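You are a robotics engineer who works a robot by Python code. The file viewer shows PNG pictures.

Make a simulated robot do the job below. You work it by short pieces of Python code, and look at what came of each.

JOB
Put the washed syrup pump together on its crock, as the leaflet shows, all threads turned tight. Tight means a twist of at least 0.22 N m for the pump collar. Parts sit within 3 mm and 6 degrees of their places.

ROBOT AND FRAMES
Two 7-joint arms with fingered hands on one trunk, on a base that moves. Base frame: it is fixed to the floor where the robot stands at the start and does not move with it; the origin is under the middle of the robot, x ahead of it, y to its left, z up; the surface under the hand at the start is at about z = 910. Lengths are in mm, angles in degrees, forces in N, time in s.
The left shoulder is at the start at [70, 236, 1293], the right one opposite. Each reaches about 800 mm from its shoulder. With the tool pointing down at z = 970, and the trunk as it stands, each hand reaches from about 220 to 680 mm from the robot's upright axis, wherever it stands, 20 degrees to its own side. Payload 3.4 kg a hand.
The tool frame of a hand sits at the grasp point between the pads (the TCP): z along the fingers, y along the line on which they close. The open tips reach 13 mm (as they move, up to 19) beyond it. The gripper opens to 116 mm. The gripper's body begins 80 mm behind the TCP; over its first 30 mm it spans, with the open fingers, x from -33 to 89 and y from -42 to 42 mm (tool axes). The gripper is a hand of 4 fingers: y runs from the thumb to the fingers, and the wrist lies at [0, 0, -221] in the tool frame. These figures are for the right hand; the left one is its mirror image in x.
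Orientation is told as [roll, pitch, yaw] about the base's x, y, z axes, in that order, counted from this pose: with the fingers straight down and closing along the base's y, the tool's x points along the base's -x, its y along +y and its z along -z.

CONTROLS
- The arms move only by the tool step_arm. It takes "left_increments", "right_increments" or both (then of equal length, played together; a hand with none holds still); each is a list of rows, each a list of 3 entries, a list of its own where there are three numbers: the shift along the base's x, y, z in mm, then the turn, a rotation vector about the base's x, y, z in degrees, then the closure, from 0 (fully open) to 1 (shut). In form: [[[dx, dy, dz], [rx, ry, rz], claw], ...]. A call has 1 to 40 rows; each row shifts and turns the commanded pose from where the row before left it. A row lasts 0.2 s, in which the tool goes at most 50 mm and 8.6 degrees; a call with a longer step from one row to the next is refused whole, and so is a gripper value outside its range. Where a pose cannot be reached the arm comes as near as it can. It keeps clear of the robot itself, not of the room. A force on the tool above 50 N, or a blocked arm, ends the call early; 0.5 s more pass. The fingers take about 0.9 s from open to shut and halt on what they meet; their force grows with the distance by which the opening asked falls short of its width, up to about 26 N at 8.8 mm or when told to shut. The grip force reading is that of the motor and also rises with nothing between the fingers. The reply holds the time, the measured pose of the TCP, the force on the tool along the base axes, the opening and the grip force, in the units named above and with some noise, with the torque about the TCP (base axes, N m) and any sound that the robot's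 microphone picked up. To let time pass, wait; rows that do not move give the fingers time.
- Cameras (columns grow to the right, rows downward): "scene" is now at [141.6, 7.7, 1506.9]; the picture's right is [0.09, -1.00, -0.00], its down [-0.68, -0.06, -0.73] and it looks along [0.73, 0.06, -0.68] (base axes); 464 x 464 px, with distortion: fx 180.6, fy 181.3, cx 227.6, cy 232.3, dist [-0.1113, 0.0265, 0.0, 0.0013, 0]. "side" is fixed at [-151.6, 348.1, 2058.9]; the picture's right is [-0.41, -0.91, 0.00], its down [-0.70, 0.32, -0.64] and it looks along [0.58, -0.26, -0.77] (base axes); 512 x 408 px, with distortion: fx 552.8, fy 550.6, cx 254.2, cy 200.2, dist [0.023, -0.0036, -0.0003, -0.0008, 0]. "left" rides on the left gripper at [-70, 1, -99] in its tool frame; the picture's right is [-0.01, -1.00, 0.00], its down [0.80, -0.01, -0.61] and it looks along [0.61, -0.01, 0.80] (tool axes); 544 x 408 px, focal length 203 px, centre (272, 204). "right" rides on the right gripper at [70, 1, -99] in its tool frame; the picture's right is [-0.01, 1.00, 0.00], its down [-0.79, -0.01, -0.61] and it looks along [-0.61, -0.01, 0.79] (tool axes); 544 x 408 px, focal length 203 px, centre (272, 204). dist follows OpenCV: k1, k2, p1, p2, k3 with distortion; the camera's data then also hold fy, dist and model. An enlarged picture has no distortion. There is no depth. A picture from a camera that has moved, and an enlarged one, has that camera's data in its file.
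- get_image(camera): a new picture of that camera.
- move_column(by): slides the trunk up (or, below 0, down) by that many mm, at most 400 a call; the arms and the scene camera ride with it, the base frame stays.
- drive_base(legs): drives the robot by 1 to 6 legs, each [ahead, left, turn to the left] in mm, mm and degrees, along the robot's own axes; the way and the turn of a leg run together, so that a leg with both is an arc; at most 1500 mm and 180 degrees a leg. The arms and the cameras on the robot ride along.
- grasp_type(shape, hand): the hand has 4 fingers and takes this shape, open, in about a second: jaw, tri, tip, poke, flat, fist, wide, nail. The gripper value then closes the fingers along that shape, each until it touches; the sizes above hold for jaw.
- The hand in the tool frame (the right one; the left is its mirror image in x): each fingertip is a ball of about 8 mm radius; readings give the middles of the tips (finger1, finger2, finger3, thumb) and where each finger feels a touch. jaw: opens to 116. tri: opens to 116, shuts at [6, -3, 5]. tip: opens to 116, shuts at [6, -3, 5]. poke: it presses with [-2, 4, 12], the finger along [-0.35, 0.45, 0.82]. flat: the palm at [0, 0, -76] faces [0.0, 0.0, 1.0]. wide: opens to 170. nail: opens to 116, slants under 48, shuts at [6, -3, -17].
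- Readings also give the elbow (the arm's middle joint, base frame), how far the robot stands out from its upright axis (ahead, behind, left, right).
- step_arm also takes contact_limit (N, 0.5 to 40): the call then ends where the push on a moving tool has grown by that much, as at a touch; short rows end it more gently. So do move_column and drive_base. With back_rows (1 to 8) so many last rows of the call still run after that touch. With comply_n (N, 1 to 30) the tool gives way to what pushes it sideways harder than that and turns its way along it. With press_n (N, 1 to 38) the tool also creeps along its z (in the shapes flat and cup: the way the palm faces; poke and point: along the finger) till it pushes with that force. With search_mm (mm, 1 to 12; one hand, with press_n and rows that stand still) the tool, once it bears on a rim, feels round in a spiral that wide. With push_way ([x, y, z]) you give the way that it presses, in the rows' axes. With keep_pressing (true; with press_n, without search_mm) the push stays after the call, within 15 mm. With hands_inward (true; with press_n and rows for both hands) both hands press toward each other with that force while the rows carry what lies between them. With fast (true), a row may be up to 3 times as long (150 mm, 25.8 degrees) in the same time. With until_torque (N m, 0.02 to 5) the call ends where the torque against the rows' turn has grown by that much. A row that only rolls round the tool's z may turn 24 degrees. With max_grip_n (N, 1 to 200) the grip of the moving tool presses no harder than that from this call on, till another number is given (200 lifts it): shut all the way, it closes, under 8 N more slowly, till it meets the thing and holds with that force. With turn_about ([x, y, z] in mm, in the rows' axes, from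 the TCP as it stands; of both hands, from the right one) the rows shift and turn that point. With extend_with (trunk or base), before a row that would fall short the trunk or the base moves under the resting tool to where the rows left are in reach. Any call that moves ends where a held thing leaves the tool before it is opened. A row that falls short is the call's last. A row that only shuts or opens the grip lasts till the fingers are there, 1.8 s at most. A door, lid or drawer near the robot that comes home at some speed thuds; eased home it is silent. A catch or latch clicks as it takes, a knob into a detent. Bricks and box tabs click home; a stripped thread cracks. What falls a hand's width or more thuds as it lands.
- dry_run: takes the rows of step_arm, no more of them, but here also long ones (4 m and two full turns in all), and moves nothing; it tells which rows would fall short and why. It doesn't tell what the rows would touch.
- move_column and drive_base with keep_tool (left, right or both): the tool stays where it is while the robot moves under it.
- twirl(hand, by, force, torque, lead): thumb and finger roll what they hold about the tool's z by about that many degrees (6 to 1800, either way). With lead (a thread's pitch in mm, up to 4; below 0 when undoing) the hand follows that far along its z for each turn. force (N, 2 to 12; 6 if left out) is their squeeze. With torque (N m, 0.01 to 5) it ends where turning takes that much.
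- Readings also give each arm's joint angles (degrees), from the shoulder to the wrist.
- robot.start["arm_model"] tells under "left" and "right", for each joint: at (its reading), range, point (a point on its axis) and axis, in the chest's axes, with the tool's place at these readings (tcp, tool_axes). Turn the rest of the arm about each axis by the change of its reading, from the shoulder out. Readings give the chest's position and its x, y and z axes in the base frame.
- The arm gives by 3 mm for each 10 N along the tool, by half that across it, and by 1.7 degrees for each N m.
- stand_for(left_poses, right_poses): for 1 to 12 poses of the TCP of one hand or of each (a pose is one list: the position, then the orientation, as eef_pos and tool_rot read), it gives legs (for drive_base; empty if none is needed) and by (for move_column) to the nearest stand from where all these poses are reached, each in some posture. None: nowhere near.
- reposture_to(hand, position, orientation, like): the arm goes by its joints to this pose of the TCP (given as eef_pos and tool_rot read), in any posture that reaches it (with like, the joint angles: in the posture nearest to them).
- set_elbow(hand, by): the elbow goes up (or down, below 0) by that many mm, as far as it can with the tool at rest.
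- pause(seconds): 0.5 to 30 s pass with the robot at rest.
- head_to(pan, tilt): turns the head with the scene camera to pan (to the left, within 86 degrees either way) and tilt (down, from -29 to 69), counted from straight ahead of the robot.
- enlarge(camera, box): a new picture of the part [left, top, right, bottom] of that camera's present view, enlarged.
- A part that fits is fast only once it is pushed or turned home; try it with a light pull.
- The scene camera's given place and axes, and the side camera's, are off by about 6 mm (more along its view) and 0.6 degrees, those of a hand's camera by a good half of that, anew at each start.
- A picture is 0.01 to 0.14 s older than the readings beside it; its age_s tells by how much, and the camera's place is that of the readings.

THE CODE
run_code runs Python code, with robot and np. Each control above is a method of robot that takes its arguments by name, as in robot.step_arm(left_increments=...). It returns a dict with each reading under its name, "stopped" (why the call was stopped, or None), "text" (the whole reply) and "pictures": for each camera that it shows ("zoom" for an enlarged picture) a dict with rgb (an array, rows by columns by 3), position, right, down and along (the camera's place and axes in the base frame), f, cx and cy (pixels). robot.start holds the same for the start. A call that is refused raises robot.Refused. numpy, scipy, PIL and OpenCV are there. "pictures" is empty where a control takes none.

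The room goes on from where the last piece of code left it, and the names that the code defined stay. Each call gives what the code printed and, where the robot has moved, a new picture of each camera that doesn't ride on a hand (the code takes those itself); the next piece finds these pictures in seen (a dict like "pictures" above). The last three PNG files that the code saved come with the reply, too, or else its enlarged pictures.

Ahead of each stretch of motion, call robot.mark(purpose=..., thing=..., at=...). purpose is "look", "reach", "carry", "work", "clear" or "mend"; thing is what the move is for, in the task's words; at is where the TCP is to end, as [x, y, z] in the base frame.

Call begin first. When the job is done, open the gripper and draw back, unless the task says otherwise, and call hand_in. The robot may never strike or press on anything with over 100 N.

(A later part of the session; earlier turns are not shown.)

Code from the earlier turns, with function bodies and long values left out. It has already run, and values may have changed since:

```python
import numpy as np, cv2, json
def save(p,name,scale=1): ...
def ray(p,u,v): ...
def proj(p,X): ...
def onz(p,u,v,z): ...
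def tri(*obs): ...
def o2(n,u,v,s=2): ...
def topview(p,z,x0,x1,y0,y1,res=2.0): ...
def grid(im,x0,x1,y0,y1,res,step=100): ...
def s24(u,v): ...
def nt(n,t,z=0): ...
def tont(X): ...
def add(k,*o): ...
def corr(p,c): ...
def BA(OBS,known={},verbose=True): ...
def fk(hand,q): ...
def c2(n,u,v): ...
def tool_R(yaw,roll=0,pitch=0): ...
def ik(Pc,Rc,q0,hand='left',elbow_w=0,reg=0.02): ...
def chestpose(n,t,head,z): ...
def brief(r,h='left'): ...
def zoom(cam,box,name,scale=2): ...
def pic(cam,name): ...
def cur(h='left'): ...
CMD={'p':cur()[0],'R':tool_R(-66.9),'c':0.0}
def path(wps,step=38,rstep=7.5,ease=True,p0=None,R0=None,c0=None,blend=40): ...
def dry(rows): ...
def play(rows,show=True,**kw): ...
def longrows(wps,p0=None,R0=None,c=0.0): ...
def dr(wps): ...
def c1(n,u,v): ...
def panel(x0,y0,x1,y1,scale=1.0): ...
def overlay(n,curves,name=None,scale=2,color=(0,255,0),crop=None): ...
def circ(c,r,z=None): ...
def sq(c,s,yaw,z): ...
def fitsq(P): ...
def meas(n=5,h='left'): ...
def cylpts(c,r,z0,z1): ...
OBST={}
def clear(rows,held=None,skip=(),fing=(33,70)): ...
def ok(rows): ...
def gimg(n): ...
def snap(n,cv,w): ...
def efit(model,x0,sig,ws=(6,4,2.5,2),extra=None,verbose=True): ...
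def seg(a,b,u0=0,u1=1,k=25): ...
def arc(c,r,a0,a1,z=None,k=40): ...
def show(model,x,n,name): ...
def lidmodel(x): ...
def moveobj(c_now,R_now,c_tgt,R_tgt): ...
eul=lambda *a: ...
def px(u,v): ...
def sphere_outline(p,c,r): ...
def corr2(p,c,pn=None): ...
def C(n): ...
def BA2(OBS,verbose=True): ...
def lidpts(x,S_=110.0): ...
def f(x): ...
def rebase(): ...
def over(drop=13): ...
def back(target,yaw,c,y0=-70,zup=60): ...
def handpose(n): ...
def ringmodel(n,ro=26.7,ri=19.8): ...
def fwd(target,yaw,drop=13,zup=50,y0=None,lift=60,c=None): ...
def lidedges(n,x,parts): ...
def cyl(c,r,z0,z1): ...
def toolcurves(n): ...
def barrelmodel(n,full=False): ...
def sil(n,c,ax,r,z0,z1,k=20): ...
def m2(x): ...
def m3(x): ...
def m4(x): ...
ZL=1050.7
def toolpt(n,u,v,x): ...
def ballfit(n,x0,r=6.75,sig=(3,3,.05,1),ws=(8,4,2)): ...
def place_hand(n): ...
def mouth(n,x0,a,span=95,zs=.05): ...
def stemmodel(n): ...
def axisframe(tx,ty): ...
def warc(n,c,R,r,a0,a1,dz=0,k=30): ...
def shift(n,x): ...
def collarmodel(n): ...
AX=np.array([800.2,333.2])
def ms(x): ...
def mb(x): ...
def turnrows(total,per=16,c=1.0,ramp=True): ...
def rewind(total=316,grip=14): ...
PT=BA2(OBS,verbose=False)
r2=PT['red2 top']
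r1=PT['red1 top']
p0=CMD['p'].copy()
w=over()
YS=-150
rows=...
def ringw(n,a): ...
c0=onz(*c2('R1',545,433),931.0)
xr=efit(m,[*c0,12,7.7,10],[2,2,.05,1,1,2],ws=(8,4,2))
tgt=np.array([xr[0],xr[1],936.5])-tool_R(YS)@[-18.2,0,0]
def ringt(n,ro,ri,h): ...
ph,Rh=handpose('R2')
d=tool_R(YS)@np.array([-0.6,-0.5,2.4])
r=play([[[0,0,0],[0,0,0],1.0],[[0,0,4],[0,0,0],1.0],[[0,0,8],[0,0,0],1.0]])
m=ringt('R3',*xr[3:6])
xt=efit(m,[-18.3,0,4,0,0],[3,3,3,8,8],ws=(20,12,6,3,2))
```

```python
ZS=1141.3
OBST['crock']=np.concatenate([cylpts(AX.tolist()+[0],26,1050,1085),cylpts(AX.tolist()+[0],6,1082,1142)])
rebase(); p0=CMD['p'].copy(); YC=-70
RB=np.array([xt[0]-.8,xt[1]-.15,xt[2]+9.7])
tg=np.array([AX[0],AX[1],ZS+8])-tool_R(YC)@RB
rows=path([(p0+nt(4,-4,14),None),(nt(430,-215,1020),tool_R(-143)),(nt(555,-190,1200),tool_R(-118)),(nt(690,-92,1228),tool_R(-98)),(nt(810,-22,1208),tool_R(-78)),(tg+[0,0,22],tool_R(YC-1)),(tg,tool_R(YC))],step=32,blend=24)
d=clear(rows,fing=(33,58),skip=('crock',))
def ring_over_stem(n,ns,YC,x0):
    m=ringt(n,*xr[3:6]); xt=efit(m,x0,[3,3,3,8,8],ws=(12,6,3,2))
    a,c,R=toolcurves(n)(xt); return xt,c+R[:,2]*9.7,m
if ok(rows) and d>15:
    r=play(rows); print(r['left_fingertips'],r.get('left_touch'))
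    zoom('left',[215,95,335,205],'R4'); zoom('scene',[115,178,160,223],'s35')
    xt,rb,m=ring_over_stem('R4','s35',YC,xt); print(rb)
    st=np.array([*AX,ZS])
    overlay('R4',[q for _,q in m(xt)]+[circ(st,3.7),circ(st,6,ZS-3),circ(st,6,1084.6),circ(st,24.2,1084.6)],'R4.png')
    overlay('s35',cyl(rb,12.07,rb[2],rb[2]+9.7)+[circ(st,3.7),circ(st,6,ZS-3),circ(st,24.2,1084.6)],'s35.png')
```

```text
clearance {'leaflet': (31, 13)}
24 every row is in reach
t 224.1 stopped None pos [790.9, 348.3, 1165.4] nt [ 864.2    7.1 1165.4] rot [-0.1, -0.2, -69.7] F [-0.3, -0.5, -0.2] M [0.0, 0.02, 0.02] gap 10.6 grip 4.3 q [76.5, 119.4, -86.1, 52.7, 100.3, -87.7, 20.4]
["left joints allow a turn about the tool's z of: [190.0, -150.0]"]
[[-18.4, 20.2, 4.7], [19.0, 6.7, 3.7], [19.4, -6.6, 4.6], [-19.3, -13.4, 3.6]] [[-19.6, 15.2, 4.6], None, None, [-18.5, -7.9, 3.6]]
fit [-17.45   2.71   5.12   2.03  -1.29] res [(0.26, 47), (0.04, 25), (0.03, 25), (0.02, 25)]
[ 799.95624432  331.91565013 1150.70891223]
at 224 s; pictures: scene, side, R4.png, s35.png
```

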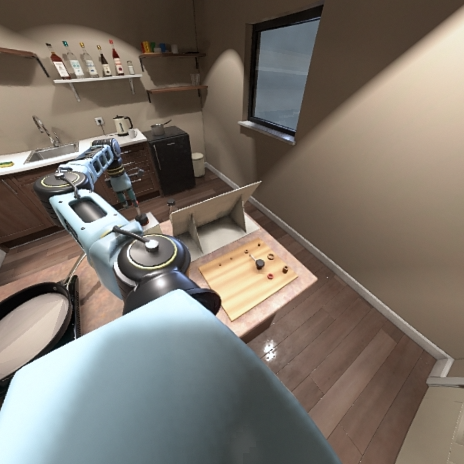

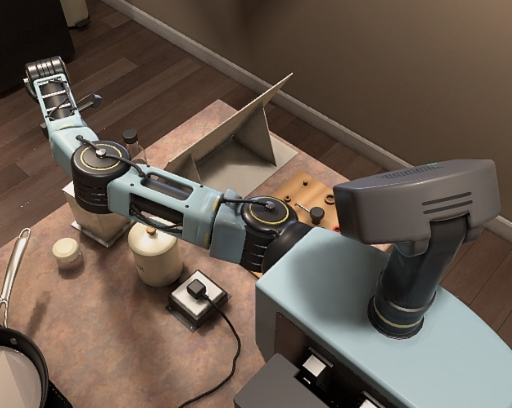

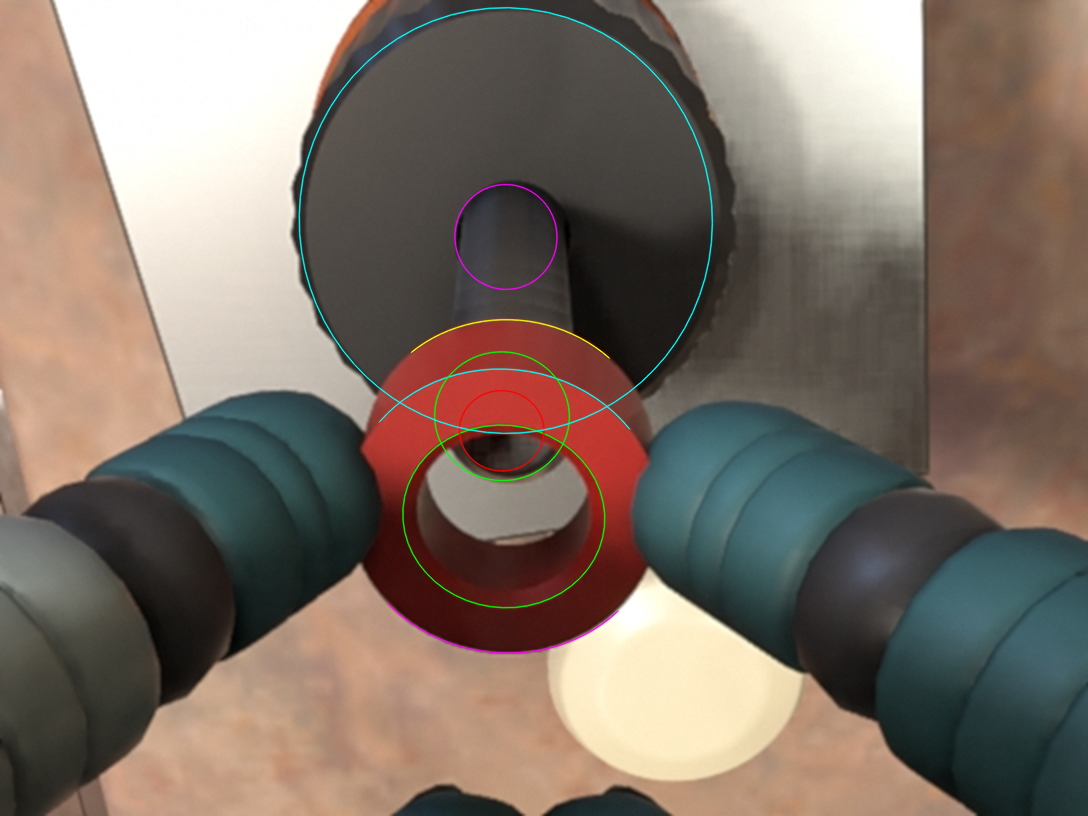

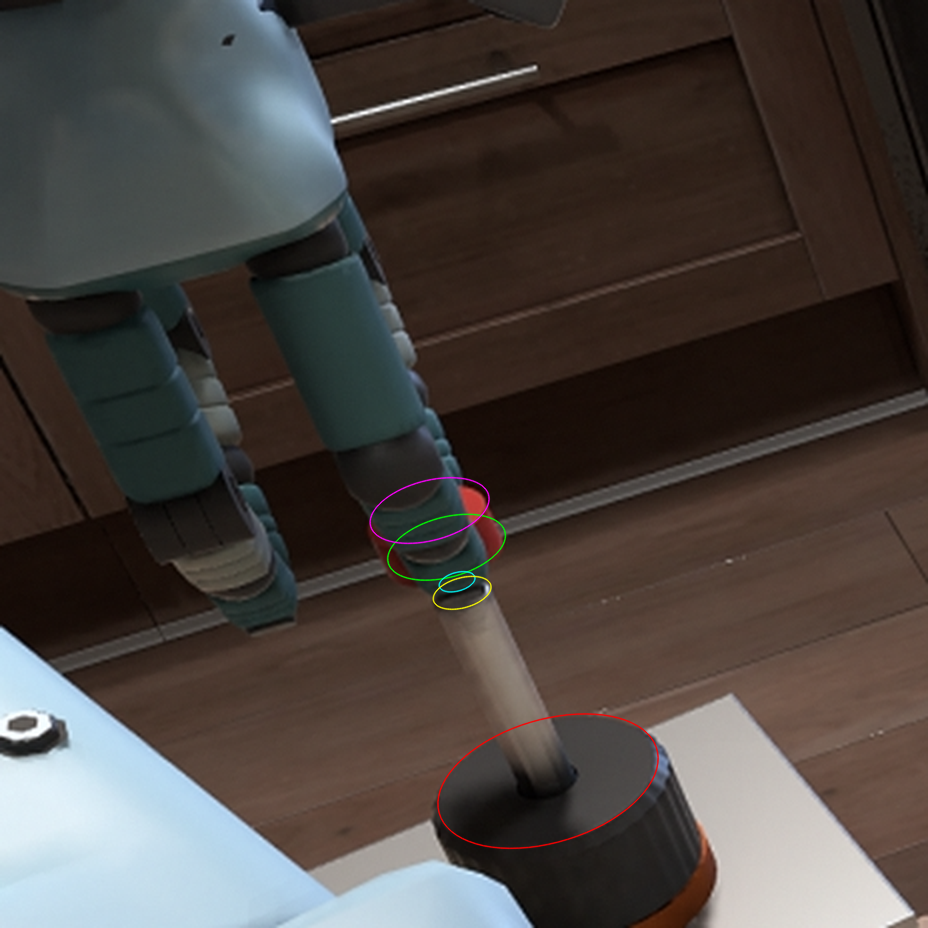

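```python
rows=[[[-0.4,1.0,-4],[0,0,0],1.0]]+[[[0,0,-4.8],[0,0,0],1.0]]*13
r=play(rows,contact_limit=2.5); print(r['left_fingertips'],r.get('left_touch'))
zoom('left',[215,110,335,220],'R5'); zoom('scene',[115,185,165,235],'s36')
```

```text
t 227.7 stopped stopped in row 14 (left hand): the force on the tool changed by as much as was asked; the commanded pose now lies on the row's line, as far along as the tool got pos [790.3, 351.4, 1102.8] nt [ 864.8   10.1 1102.8] rot [-0.1, -0.3, -69.7] F [0.0, 0.6, 0.9] M [0.0, -0.02, 0.0] gap 10.2 grip 4.8 q [83.3, 118.2, -100.1, 52.5, 102.7, -79.2, 19.9]
["left joints allow a turn about the tool's z of: [190.0, -150.0]", "stopped in row 14 (left hand): the force on the tool changed by as much as was asked; the commanded pose now lies on the row's line, as far along as the tool got"]
[[-18.4, 20.2, 4.7], [19.0, 6.7, 3.7], [19.4, -6.6, 4.6], [-18.9, -15.1, 5.4]] [[-17.5, 15.1, 5.2], None, None, [-18.8, -8.9, 5.0]]
at 228 s; pictures: scene, side, R5.png, s36.png
```

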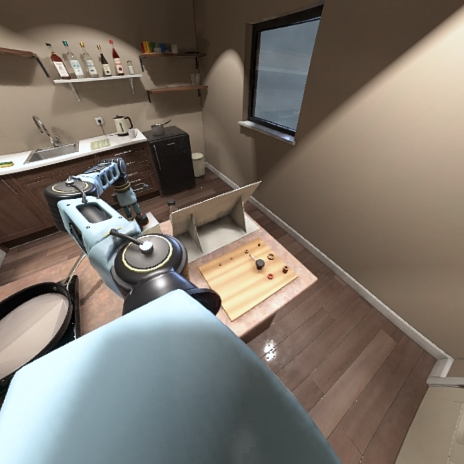

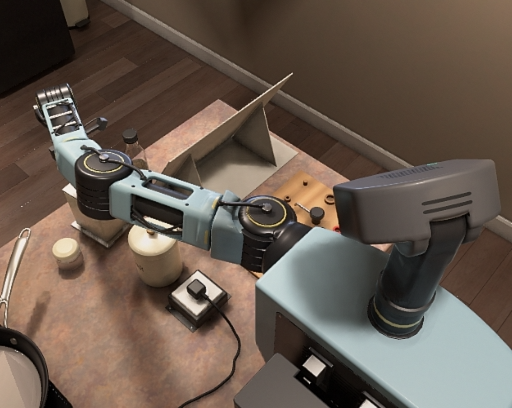

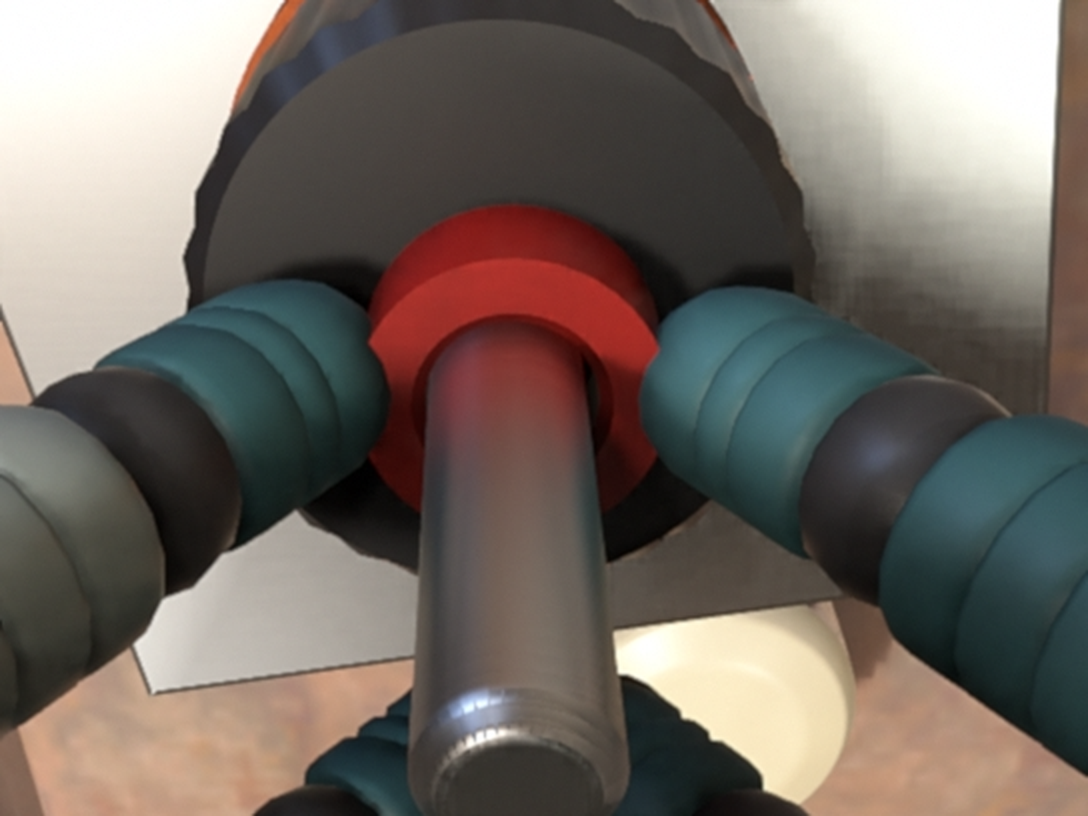

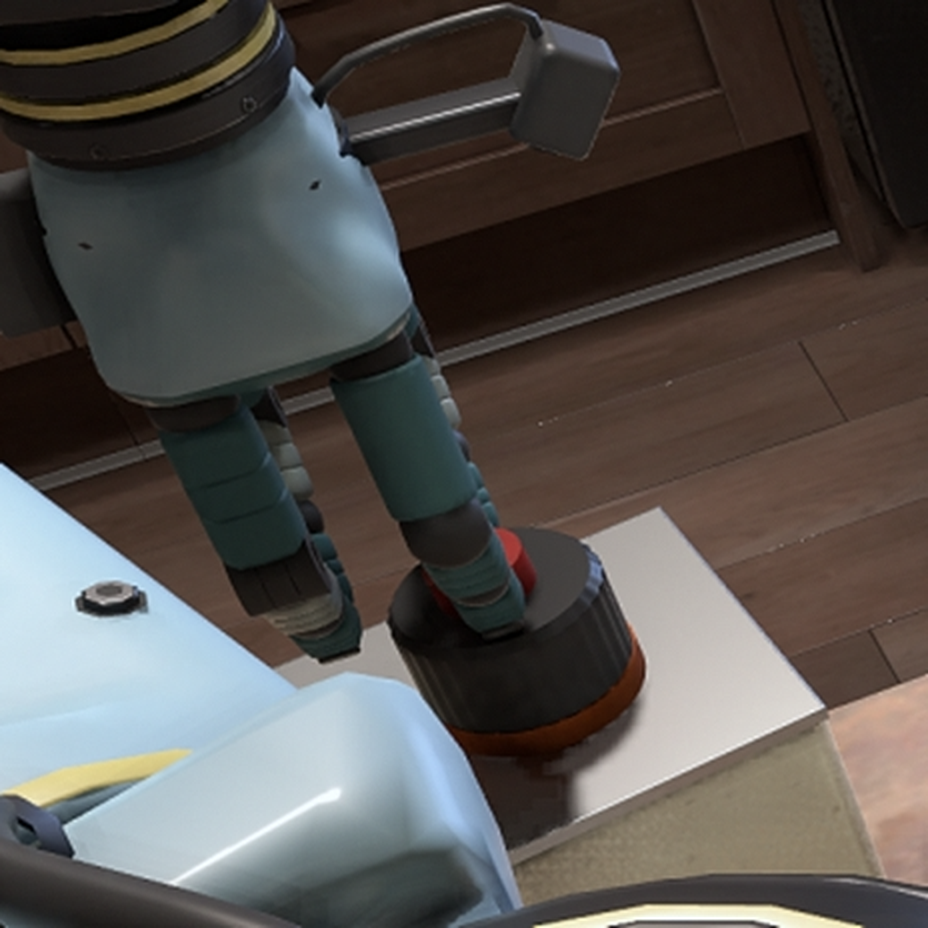

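```python
robot.mark(purpose='clear',thing='red ring',at=[790.,351.,1175.])
r=play([[[0,0,0.5],[0,0,0],0.7]])
zoom('left',[215,110,335,220],'R6')
def finger_pts(ytip,x):
    f=(ytip-11)/(19.6-11)
    J=[(ytip,4.5,8),(ytip+7.5,-8,8.7),(min(41+8*f*.75,56),-32.5,11),(30,-74,11)]
    o=[]
    for (a,b) in zip(J[:-1],J[1:]):
        for u in np.linspace(0,1,8):
            y,z,rr=np.array(a)*(1-u)+np.array(b)*u; o+= [(x,y,z,rr),(x,-y,z,rr)]
    return np.array(o)
def dcyl(P,c,rad,z0,z1): return np.hypot(np.maximum(0,np.hypot(P[:,0]-c[0],P[:,1]-c[1])-rad),np.maximum(0,np.maximum(z0-P[:,2],P[:,2]-z1)))
hd=PT['head top']; hol=PT['barrel top']
for yaw in (-10,-20,-25,-30,-35,-40,-140,-150,-160):
    R=tool_R(yaw); p=np.array([r1[0],r1[1],935.5])-R@[-18.6,0,0]; out=[]
    for yf,yr in ((24,24),(18,6.5)):
        F=np.concatenate([finger_pts(yf,-19),finger_pts(yr,19)]); W=p+F[:,:3]@R.T
        out.append([round(float((dcyl(W,*c)-F[:,3]).min()),1) for c in [(hd,19.7,947,959),(hd,12,921,948),(hol,10.5,921,952)]])
    t=robot.dry_run(left_increments=longrows([(cur()[0]+[0,0,80],tool_R(-70)),(nt(690,-95,1222),tool_R((yaw-70)/2)),(nt(540,-220,1190),tool_R((yaw*3-70)/4)),(p+[0,0,100],R),(p,R)],p0=cur()[0],R0=cur()[1]))['text'].split('\n')[0]
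    print(yaw,out,t[:110])
```

```text
t 229.0 stopped None pos [790.5, 351.5, 1103.2] nt [ 865.1   10.2 1103.2] rot [-0.1, -0.2, -69.7] F [0.6, -0.2, -0.6] M [-0.02, 0.0, 0.0] gap 35.1 grip 0.1 q [83.3, 118.0, -100.1, 52.2, 102.7, -79.4, 19.7]
["left joints allow a turn about the tool's z of: [190.0, -150.0]"]
-10 [[16.2, 25.0, 15.7], [16.1, 25.5, 17.9]] every row is in reach
-20 [[8.5, 18.3, 22.4], [9.0, 19.5, 23.9]] every row is in reach
-25 [[4.6, 15.1, 26.0], [5.6, 16.7, 27.2]] every row is in reach
-30 [[0.9, 11.9, 29.7], [2.3, 14.0, 30.6]] every row is in reach
-35 [[-2.6, 9.1, 33.5], [-0.6, 11.6, 34.0]] every row is in reach
-40 [[-5.7, 6.6, 37.1], [-3.0, 9.5, 37.4]] every row is in reach
-140 [[5.1, 8.5, 18.3], [-3.2, 3.8, 20.3]] every row is in reach
-150 [[10.1, 13.1, 12.6], [-0.2, 5.1, 15.2]] every row is in reach
-160 [[2.2, 6.0, 9.1], [-4.8, 2.8, 12.1]] every row is in reach
at 229 s; pictures: scene, side, R6.png
```

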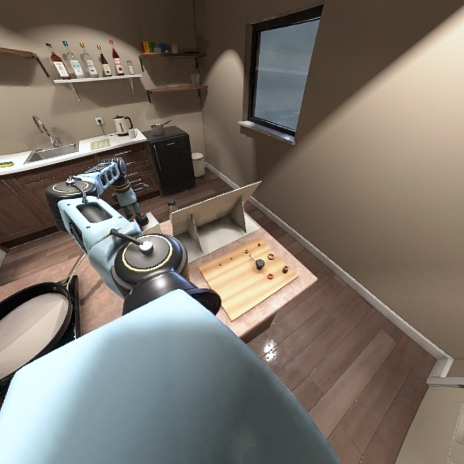

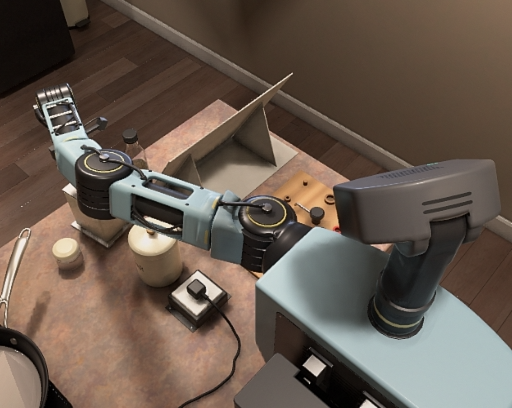

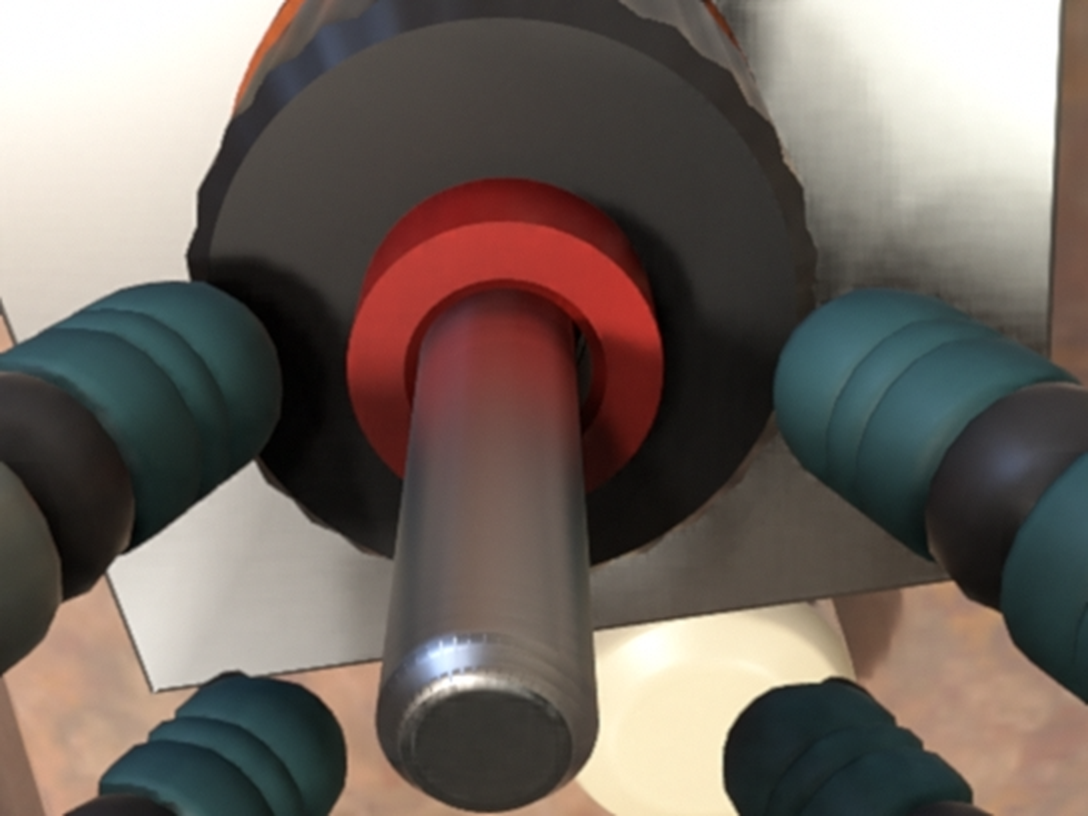

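```python
rebase(); p0=CMD['p'].copy(); YS=-16
tgt=np.array([r1[0],r1[1],972])-tool_R(YS)@[-18.6,0,0]
w=over()
rows=path([(p0+[0,0,76],None,0.7),(w[0]+[0,0,12],tool_R(-64),0.7),(w[1],tool_R(-52),0.7),(nt(540,-220,1190),tool_R(-36),0.7),(tgt+nt(6,10,70),tool_R(YS-2),0.7),(tgt,tool_R(YS),0.7)],step=38,blend=28)
d=clear(rows,fing=(33,62),skip=('crock','head'))
if ok(rows) and d>12:
    robot.mark(purpose='reach',thing='red ring',at=[float(tgt[0]),float(tgt[1]),935.])
    r=play(rows); print(r['left_fingertips'],r['left_elbow']); zoom('left',[220,85,330,185],'R7'); zoom('side',[60,140,130,210],'s37'); pic('left','R8')
    overlay('R7',[circ(r1,12,931),circ(r1,7.8,931),circ(r1,12,921.3)],'R7.png')
```

```text
clearance {'leaflet': (25, 9)}
23 every row is in reach
t 235.2 stopped None pos [497.9, -186.2, 970.1] nt [ 383.6 -368.   970.1] rot [0.0, 0.3, -16.4] F [0.3, -0.6, -0.1] M [0.02, -0.02, 0.01] gap 34.7 grip 0.1 q [20.8, 49.0, -32.5, 102.0, 52.1, -92.8, 170.6]
["left joints allow a turn about the tool's z of: [350.0, -50.0]"]
[[-18.8, 26.0, 3.1], [18.9, 25.8, 3.5], [19.3, -24.4, 5.3], [-18.9, -25.7, 5.2]] [510.7, 119.7, 1193.9]
at 235 s; pictures: scene, side, s37.png, R8.png, R7.png
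```

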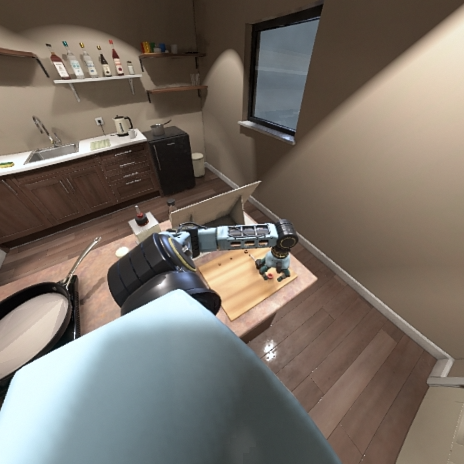

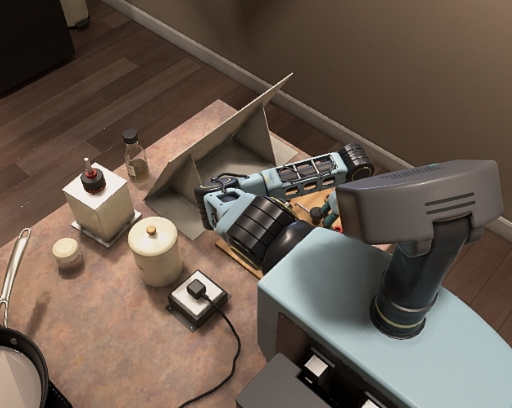

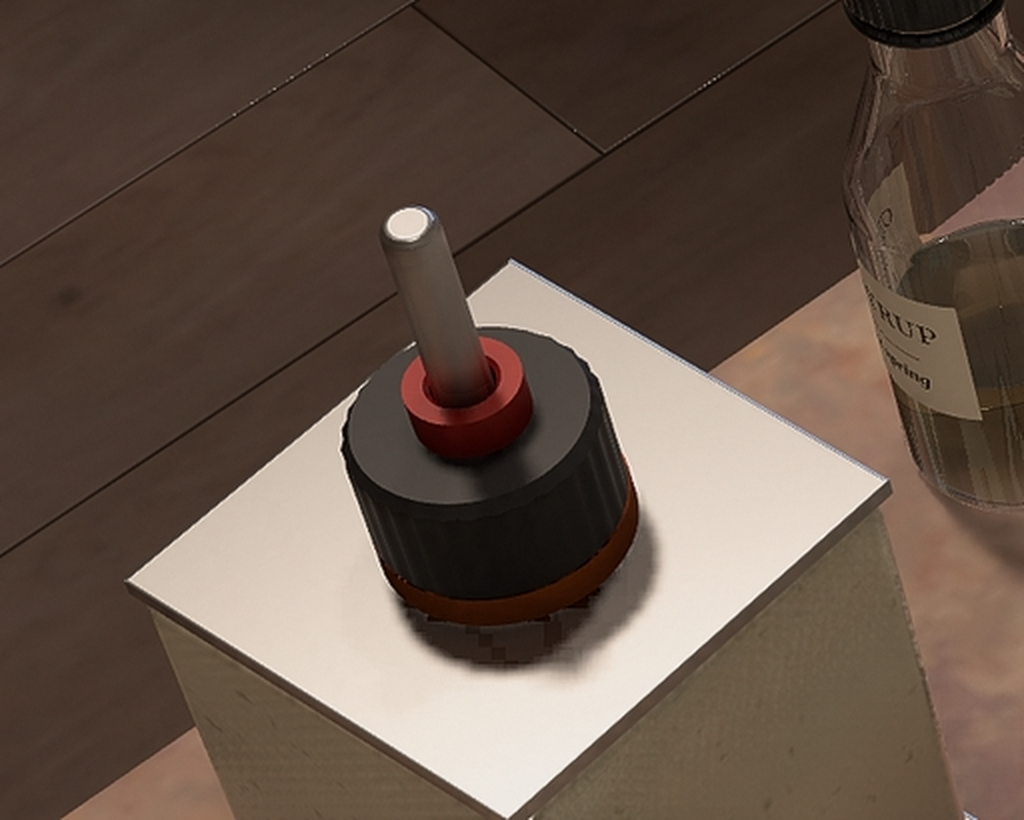

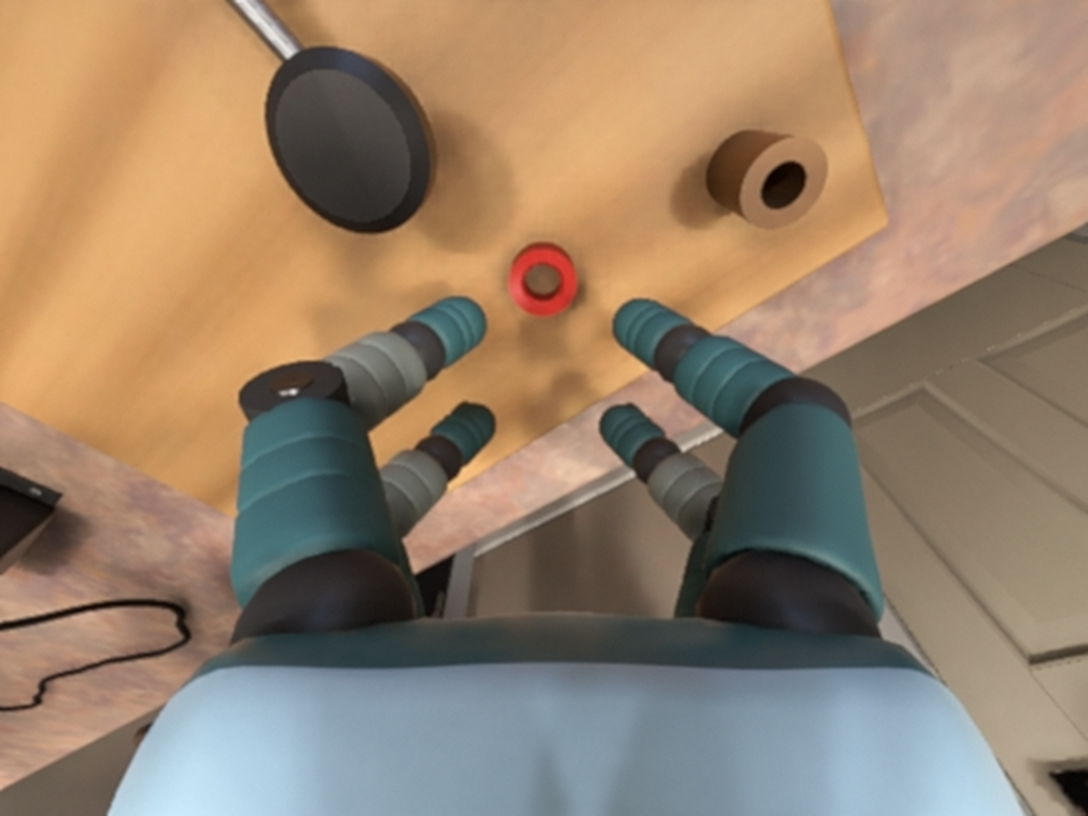

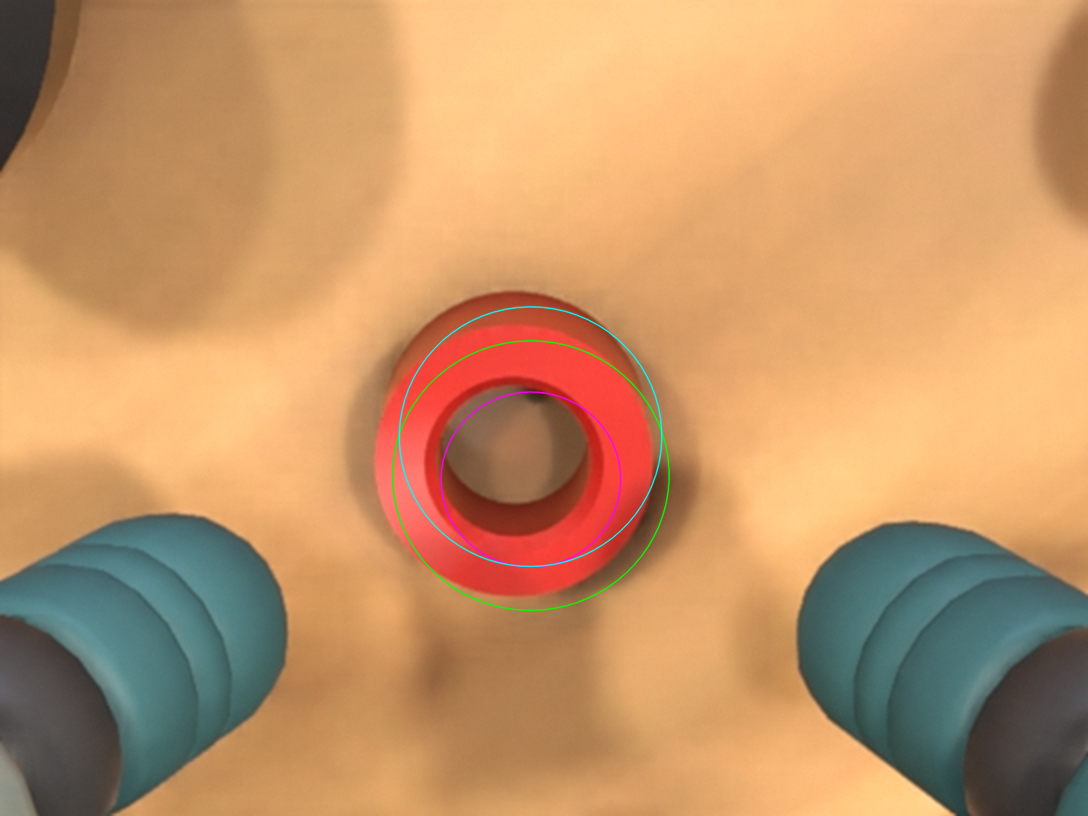

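```python
c0=onz(*c2('R7',515,464),931.0); m=ringw('R7',YS); xr2=efit(m,[*c0,*xr[3:6]],[2,2,.7,.01,.01,.01],ws=(8,4,2))
place_hand('R7')
tgt=np.array([xr2[0],xr2[1],936.5])-tool_R(YS)@[-18.2,0,0]
rows=path([(tgt+[0,0,14],tool_R(YS-.4),0.71),(tgt,tool_R(YS-.4),0.72)],step=14,blend=3)
if ok(rows):
    r=play(rows); print(r['left_elbow'])
    zoom('left',[215,115,335,215],'R9')
    ph,Rh=handpose('R9'); m=ringt('R9',*xr[3:6]); xt=efit(m,[*(Rh.T@(xr2[:3]-ph)),0,0],[3,3,2,.3,.3],ws=(16,8,4,2)); show(m,xt,'R9','R9.png')
```

```text
fit [ 516.04 -188.08  930.25   12.07    7.79    9.71] res [(0.02, 69), (0.01, 44), (0.01, 40)]
5 every row is in reach
t 236.6 stopped None pos [497.9, -183.7, 937.8] nt [ 384.6 -365.7  937.8] rot [0.2, -0.1, -16.4] F [-0.4, -0.3, -0.4] M [0.0, 0.01, -0.01] gap 33.0 grip 0.0 q [18.8, 47.4, -34.1, 98.5, 49.0, -88.5, 169.4]
["left joints allow a turn about the tool's z of: [350.0, -50.0]"]
[507.0, 122.2, 1184.9]
fit [-18.04  -0.84   7.25   0.23   0.03] res [(0.21, 47), (0.24, 25), (0.06, 25), (0.02, 25)]
at 237 s; pictures: scene, side, R9.png
```

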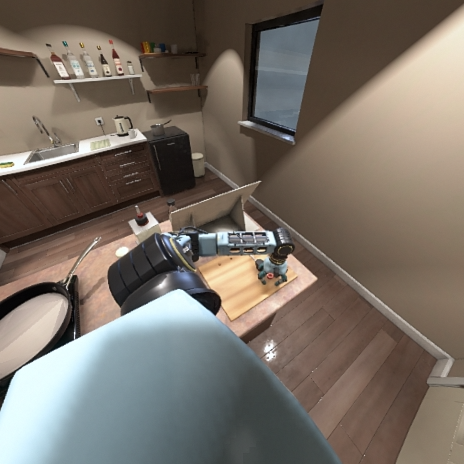

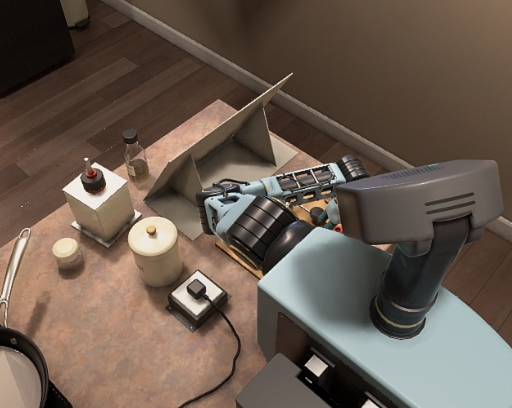

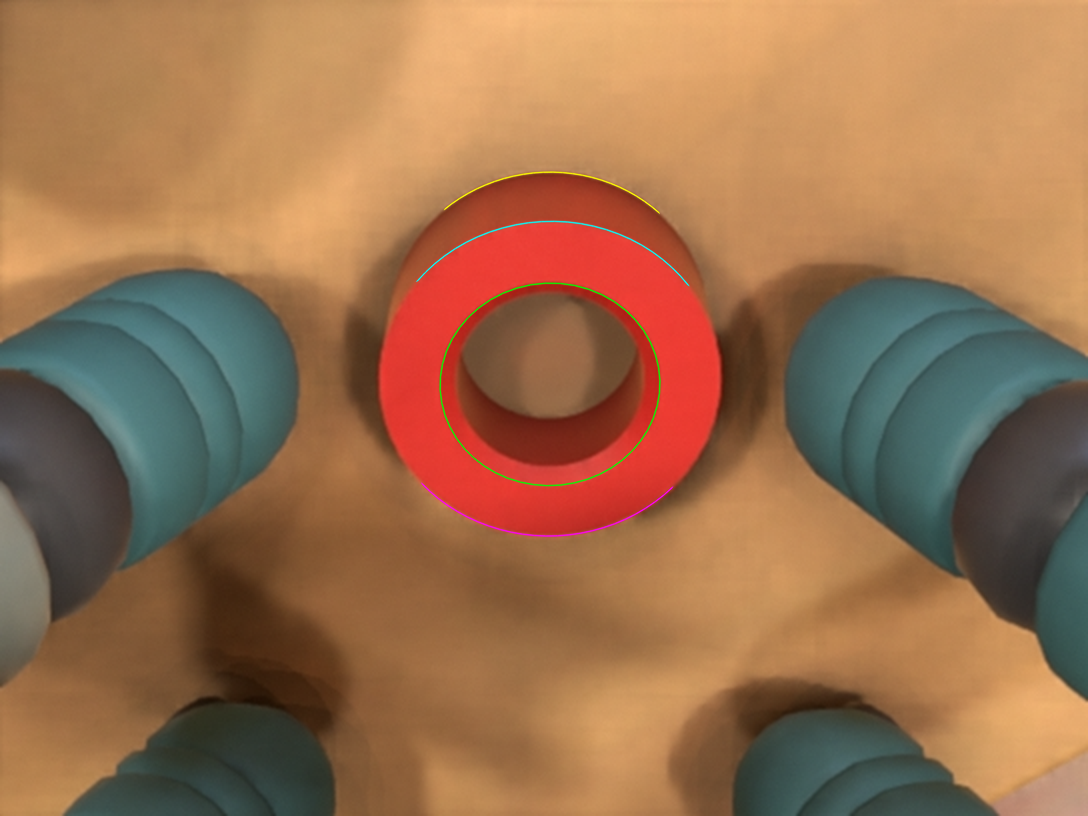

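```python
d=tool_R(YS)@np.array([-0.2,-0.6,3.0])
r=play([[[float(v) for v in d],[0,0,0],0.75]])
r=play([[[0,0,0],[0,0,0],1.0]],max_grip_n=4.5); print(r['left_fingertips'],r.get('left_touch'))
robot.mark(purpose='carry',thing='red ring',at=[float(AX[0]-9),float(AX[1]+16),1110.])
r=play([[[0,0,0],[0,0,0],1.0],[[0,0,4],[0,0,0],1.0],[[0,0,8],[0,0,0],1.0]]); print(r['left_fingertips'],r.get('left_touch'))
zoom('left',[215,115,335,215],'R10')
m=ringt('R10',*xr[3:6]); xt=efit(m,[-17.8,1,4.8,0,0],[3,3,3,8,8],ws=(20,12,6,3,2)); show(m,xt,'R10','R10.png')
```

```text
t 237.5 stopped None pos [497.2, -182.9, 934.4] nt [ 384.3 -364.6  934.4] rot [0.1, -0.2, -16.4] F [0.8, 0.3, 4.1] M [-0.07, 0.05, 0.04] gap 28.5 grip 0.0 q [18.8, 47.1, -34.2, 98.0, 48.7, -88.0, 169.2]
["left joints allow a turn about the tool's z of: [350.0, -50.0]"]
t 238.4 stopped None pos [497.4, -182.8, 936.8] nt [ 384.5 -364.6  936.8] rot [0.2, -0.1, -16.5] F [0.2, 0.0, 7.0] M [0.03, 0.13, -0.01] gap 17.5 grip 0.0 q [19.0, 47.0, -34.3, 97.9, 48.7, -88.3, 169.2]
["left joints allow a turn about the tool's z of: [350.0, -50.0]"]
[[-18.8, 19.3, 4.9], [19.6, 16.2, 4.5], [19.4, -13.1, 5.1], [-18.6, -18.3, 4.7]] [[-18.3, 13.7, 7.3], [20.3, 16.5, 13.8], [20.2, -13.9, 13.3], [-18.1, -12.0, 4.9]]
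t 239.7 stopped None pos [496.7, -183.2, 945.2] nt [ 383.7 -364.7  945.2] rot [0.3, -0.1, -16.3] F [-0.5, 0.7, 0.3] M [0.01, -0.03, 0.0] gap 13.5 grip 4.7 q [19.0, 47.7, -33.6, 99.5, 49.5, -89.6, 169.7]
["left joints allow a turn about the tool's z of: [350.0, -50.0]"]
[[-18.0, 17.0, 4.8], [19.5, 4.9, 4.1], [18.3, -6.9, 4.2], [-19.5, -18.0, 4.3]] [[-19.0, 10.7, 5.0], None, None, [-18.1, -12.5, 4.3]]
fit [-19.46   0.26   2.92 -10.98  -5.21] res [(0.51, 23), (0.88, 3), (0.38, 23), (0.86, 9)]
at 240 s; pictures: scene, side, R10.png
```

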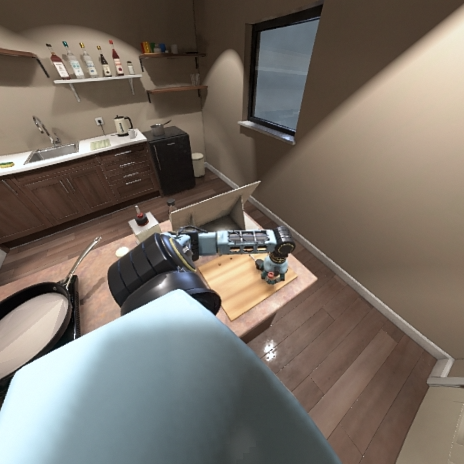

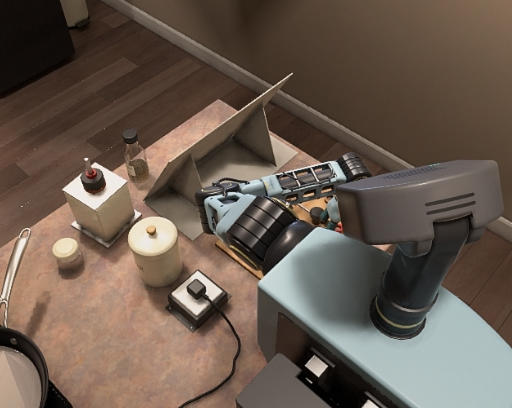

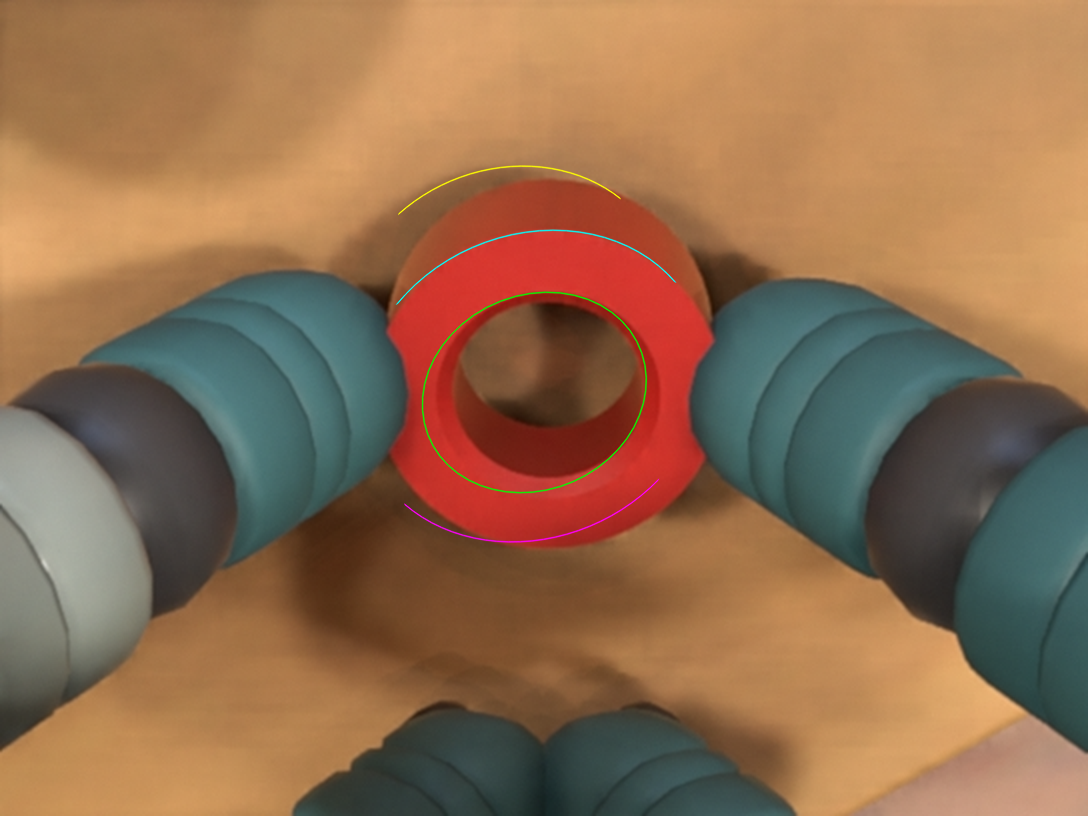

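```python
import inspect
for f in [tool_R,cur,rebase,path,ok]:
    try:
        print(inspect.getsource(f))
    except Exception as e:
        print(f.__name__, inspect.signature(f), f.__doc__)
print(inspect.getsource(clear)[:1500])
zoom('left',[215,95,335,205],'r2h')
m=ringt('r2h',*xr[3:6]); xt=efit(m,[-17.9,-0.8,4.8,0,0],[2,2,2,3,3],ws=(8,5,3,2))
show(m,xt,'r2h','r2h_o.png')
```

```text
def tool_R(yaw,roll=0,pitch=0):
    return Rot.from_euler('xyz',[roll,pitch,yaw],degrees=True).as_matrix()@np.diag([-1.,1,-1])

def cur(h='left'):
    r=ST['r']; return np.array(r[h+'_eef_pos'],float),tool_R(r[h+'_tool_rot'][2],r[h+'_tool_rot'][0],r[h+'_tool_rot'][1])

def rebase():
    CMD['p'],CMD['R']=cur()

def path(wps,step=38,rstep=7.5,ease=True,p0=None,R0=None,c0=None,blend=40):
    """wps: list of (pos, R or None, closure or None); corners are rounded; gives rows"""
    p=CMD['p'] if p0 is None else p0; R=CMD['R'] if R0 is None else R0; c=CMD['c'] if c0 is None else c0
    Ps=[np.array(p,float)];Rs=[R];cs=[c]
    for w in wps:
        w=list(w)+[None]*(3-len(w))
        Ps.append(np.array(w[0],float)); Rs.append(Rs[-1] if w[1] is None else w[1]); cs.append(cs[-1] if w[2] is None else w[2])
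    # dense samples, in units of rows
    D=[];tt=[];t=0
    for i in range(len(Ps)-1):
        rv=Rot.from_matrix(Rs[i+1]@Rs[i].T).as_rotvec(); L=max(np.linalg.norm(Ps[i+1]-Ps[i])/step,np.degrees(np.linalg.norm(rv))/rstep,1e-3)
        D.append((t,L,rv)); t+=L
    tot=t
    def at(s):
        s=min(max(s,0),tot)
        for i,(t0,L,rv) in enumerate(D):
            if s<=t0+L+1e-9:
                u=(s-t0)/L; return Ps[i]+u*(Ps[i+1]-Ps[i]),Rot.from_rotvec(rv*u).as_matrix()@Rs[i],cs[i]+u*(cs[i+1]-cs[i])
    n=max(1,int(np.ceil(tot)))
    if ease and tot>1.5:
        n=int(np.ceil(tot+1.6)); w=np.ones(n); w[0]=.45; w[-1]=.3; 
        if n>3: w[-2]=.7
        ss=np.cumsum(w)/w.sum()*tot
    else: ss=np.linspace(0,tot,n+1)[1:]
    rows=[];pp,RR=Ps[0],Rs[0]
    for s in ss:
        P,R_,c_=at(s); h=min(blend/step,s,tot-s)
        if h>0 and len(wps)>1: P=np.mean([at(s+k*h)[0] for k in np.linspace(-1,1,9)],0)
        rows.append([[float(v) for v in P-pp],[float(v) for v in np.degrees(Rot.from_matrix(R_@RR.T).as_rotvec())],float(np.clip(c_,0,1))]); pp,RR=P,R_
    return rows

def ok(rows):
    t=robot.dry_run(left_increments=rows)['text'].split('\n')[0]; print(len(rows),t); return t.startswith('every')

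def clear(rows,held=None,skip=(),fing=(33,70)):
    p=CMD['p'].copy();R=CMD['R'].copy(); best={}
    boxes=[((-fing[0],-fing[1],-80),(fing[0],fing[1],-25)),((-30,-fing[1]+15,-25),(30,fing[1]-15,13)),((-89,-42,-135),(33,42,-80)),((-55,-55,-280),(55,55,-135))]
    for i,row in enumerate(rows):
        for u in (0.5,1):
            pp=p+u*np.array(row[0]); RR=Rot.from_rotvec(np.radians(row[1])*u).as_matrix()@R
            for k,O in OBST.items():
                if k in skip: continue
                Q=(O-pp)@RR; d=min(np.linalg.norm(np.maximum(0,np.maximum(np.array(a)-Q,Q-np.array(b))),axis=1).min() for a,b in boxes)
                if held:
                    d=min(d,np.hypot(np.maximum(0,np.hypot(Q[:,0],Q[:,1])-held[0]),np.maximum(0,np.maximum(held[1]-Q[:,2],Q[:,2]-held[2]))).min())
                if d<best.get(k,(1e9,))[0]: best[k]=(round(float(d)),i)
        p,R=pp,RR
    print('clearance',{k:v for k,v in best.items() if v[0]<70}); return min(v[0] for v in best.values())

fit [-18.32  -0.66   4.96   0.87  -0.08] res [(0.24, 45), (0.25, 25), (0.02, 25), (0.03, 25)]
at 240 s; pictures: r2h.png, r2h_o.png
```

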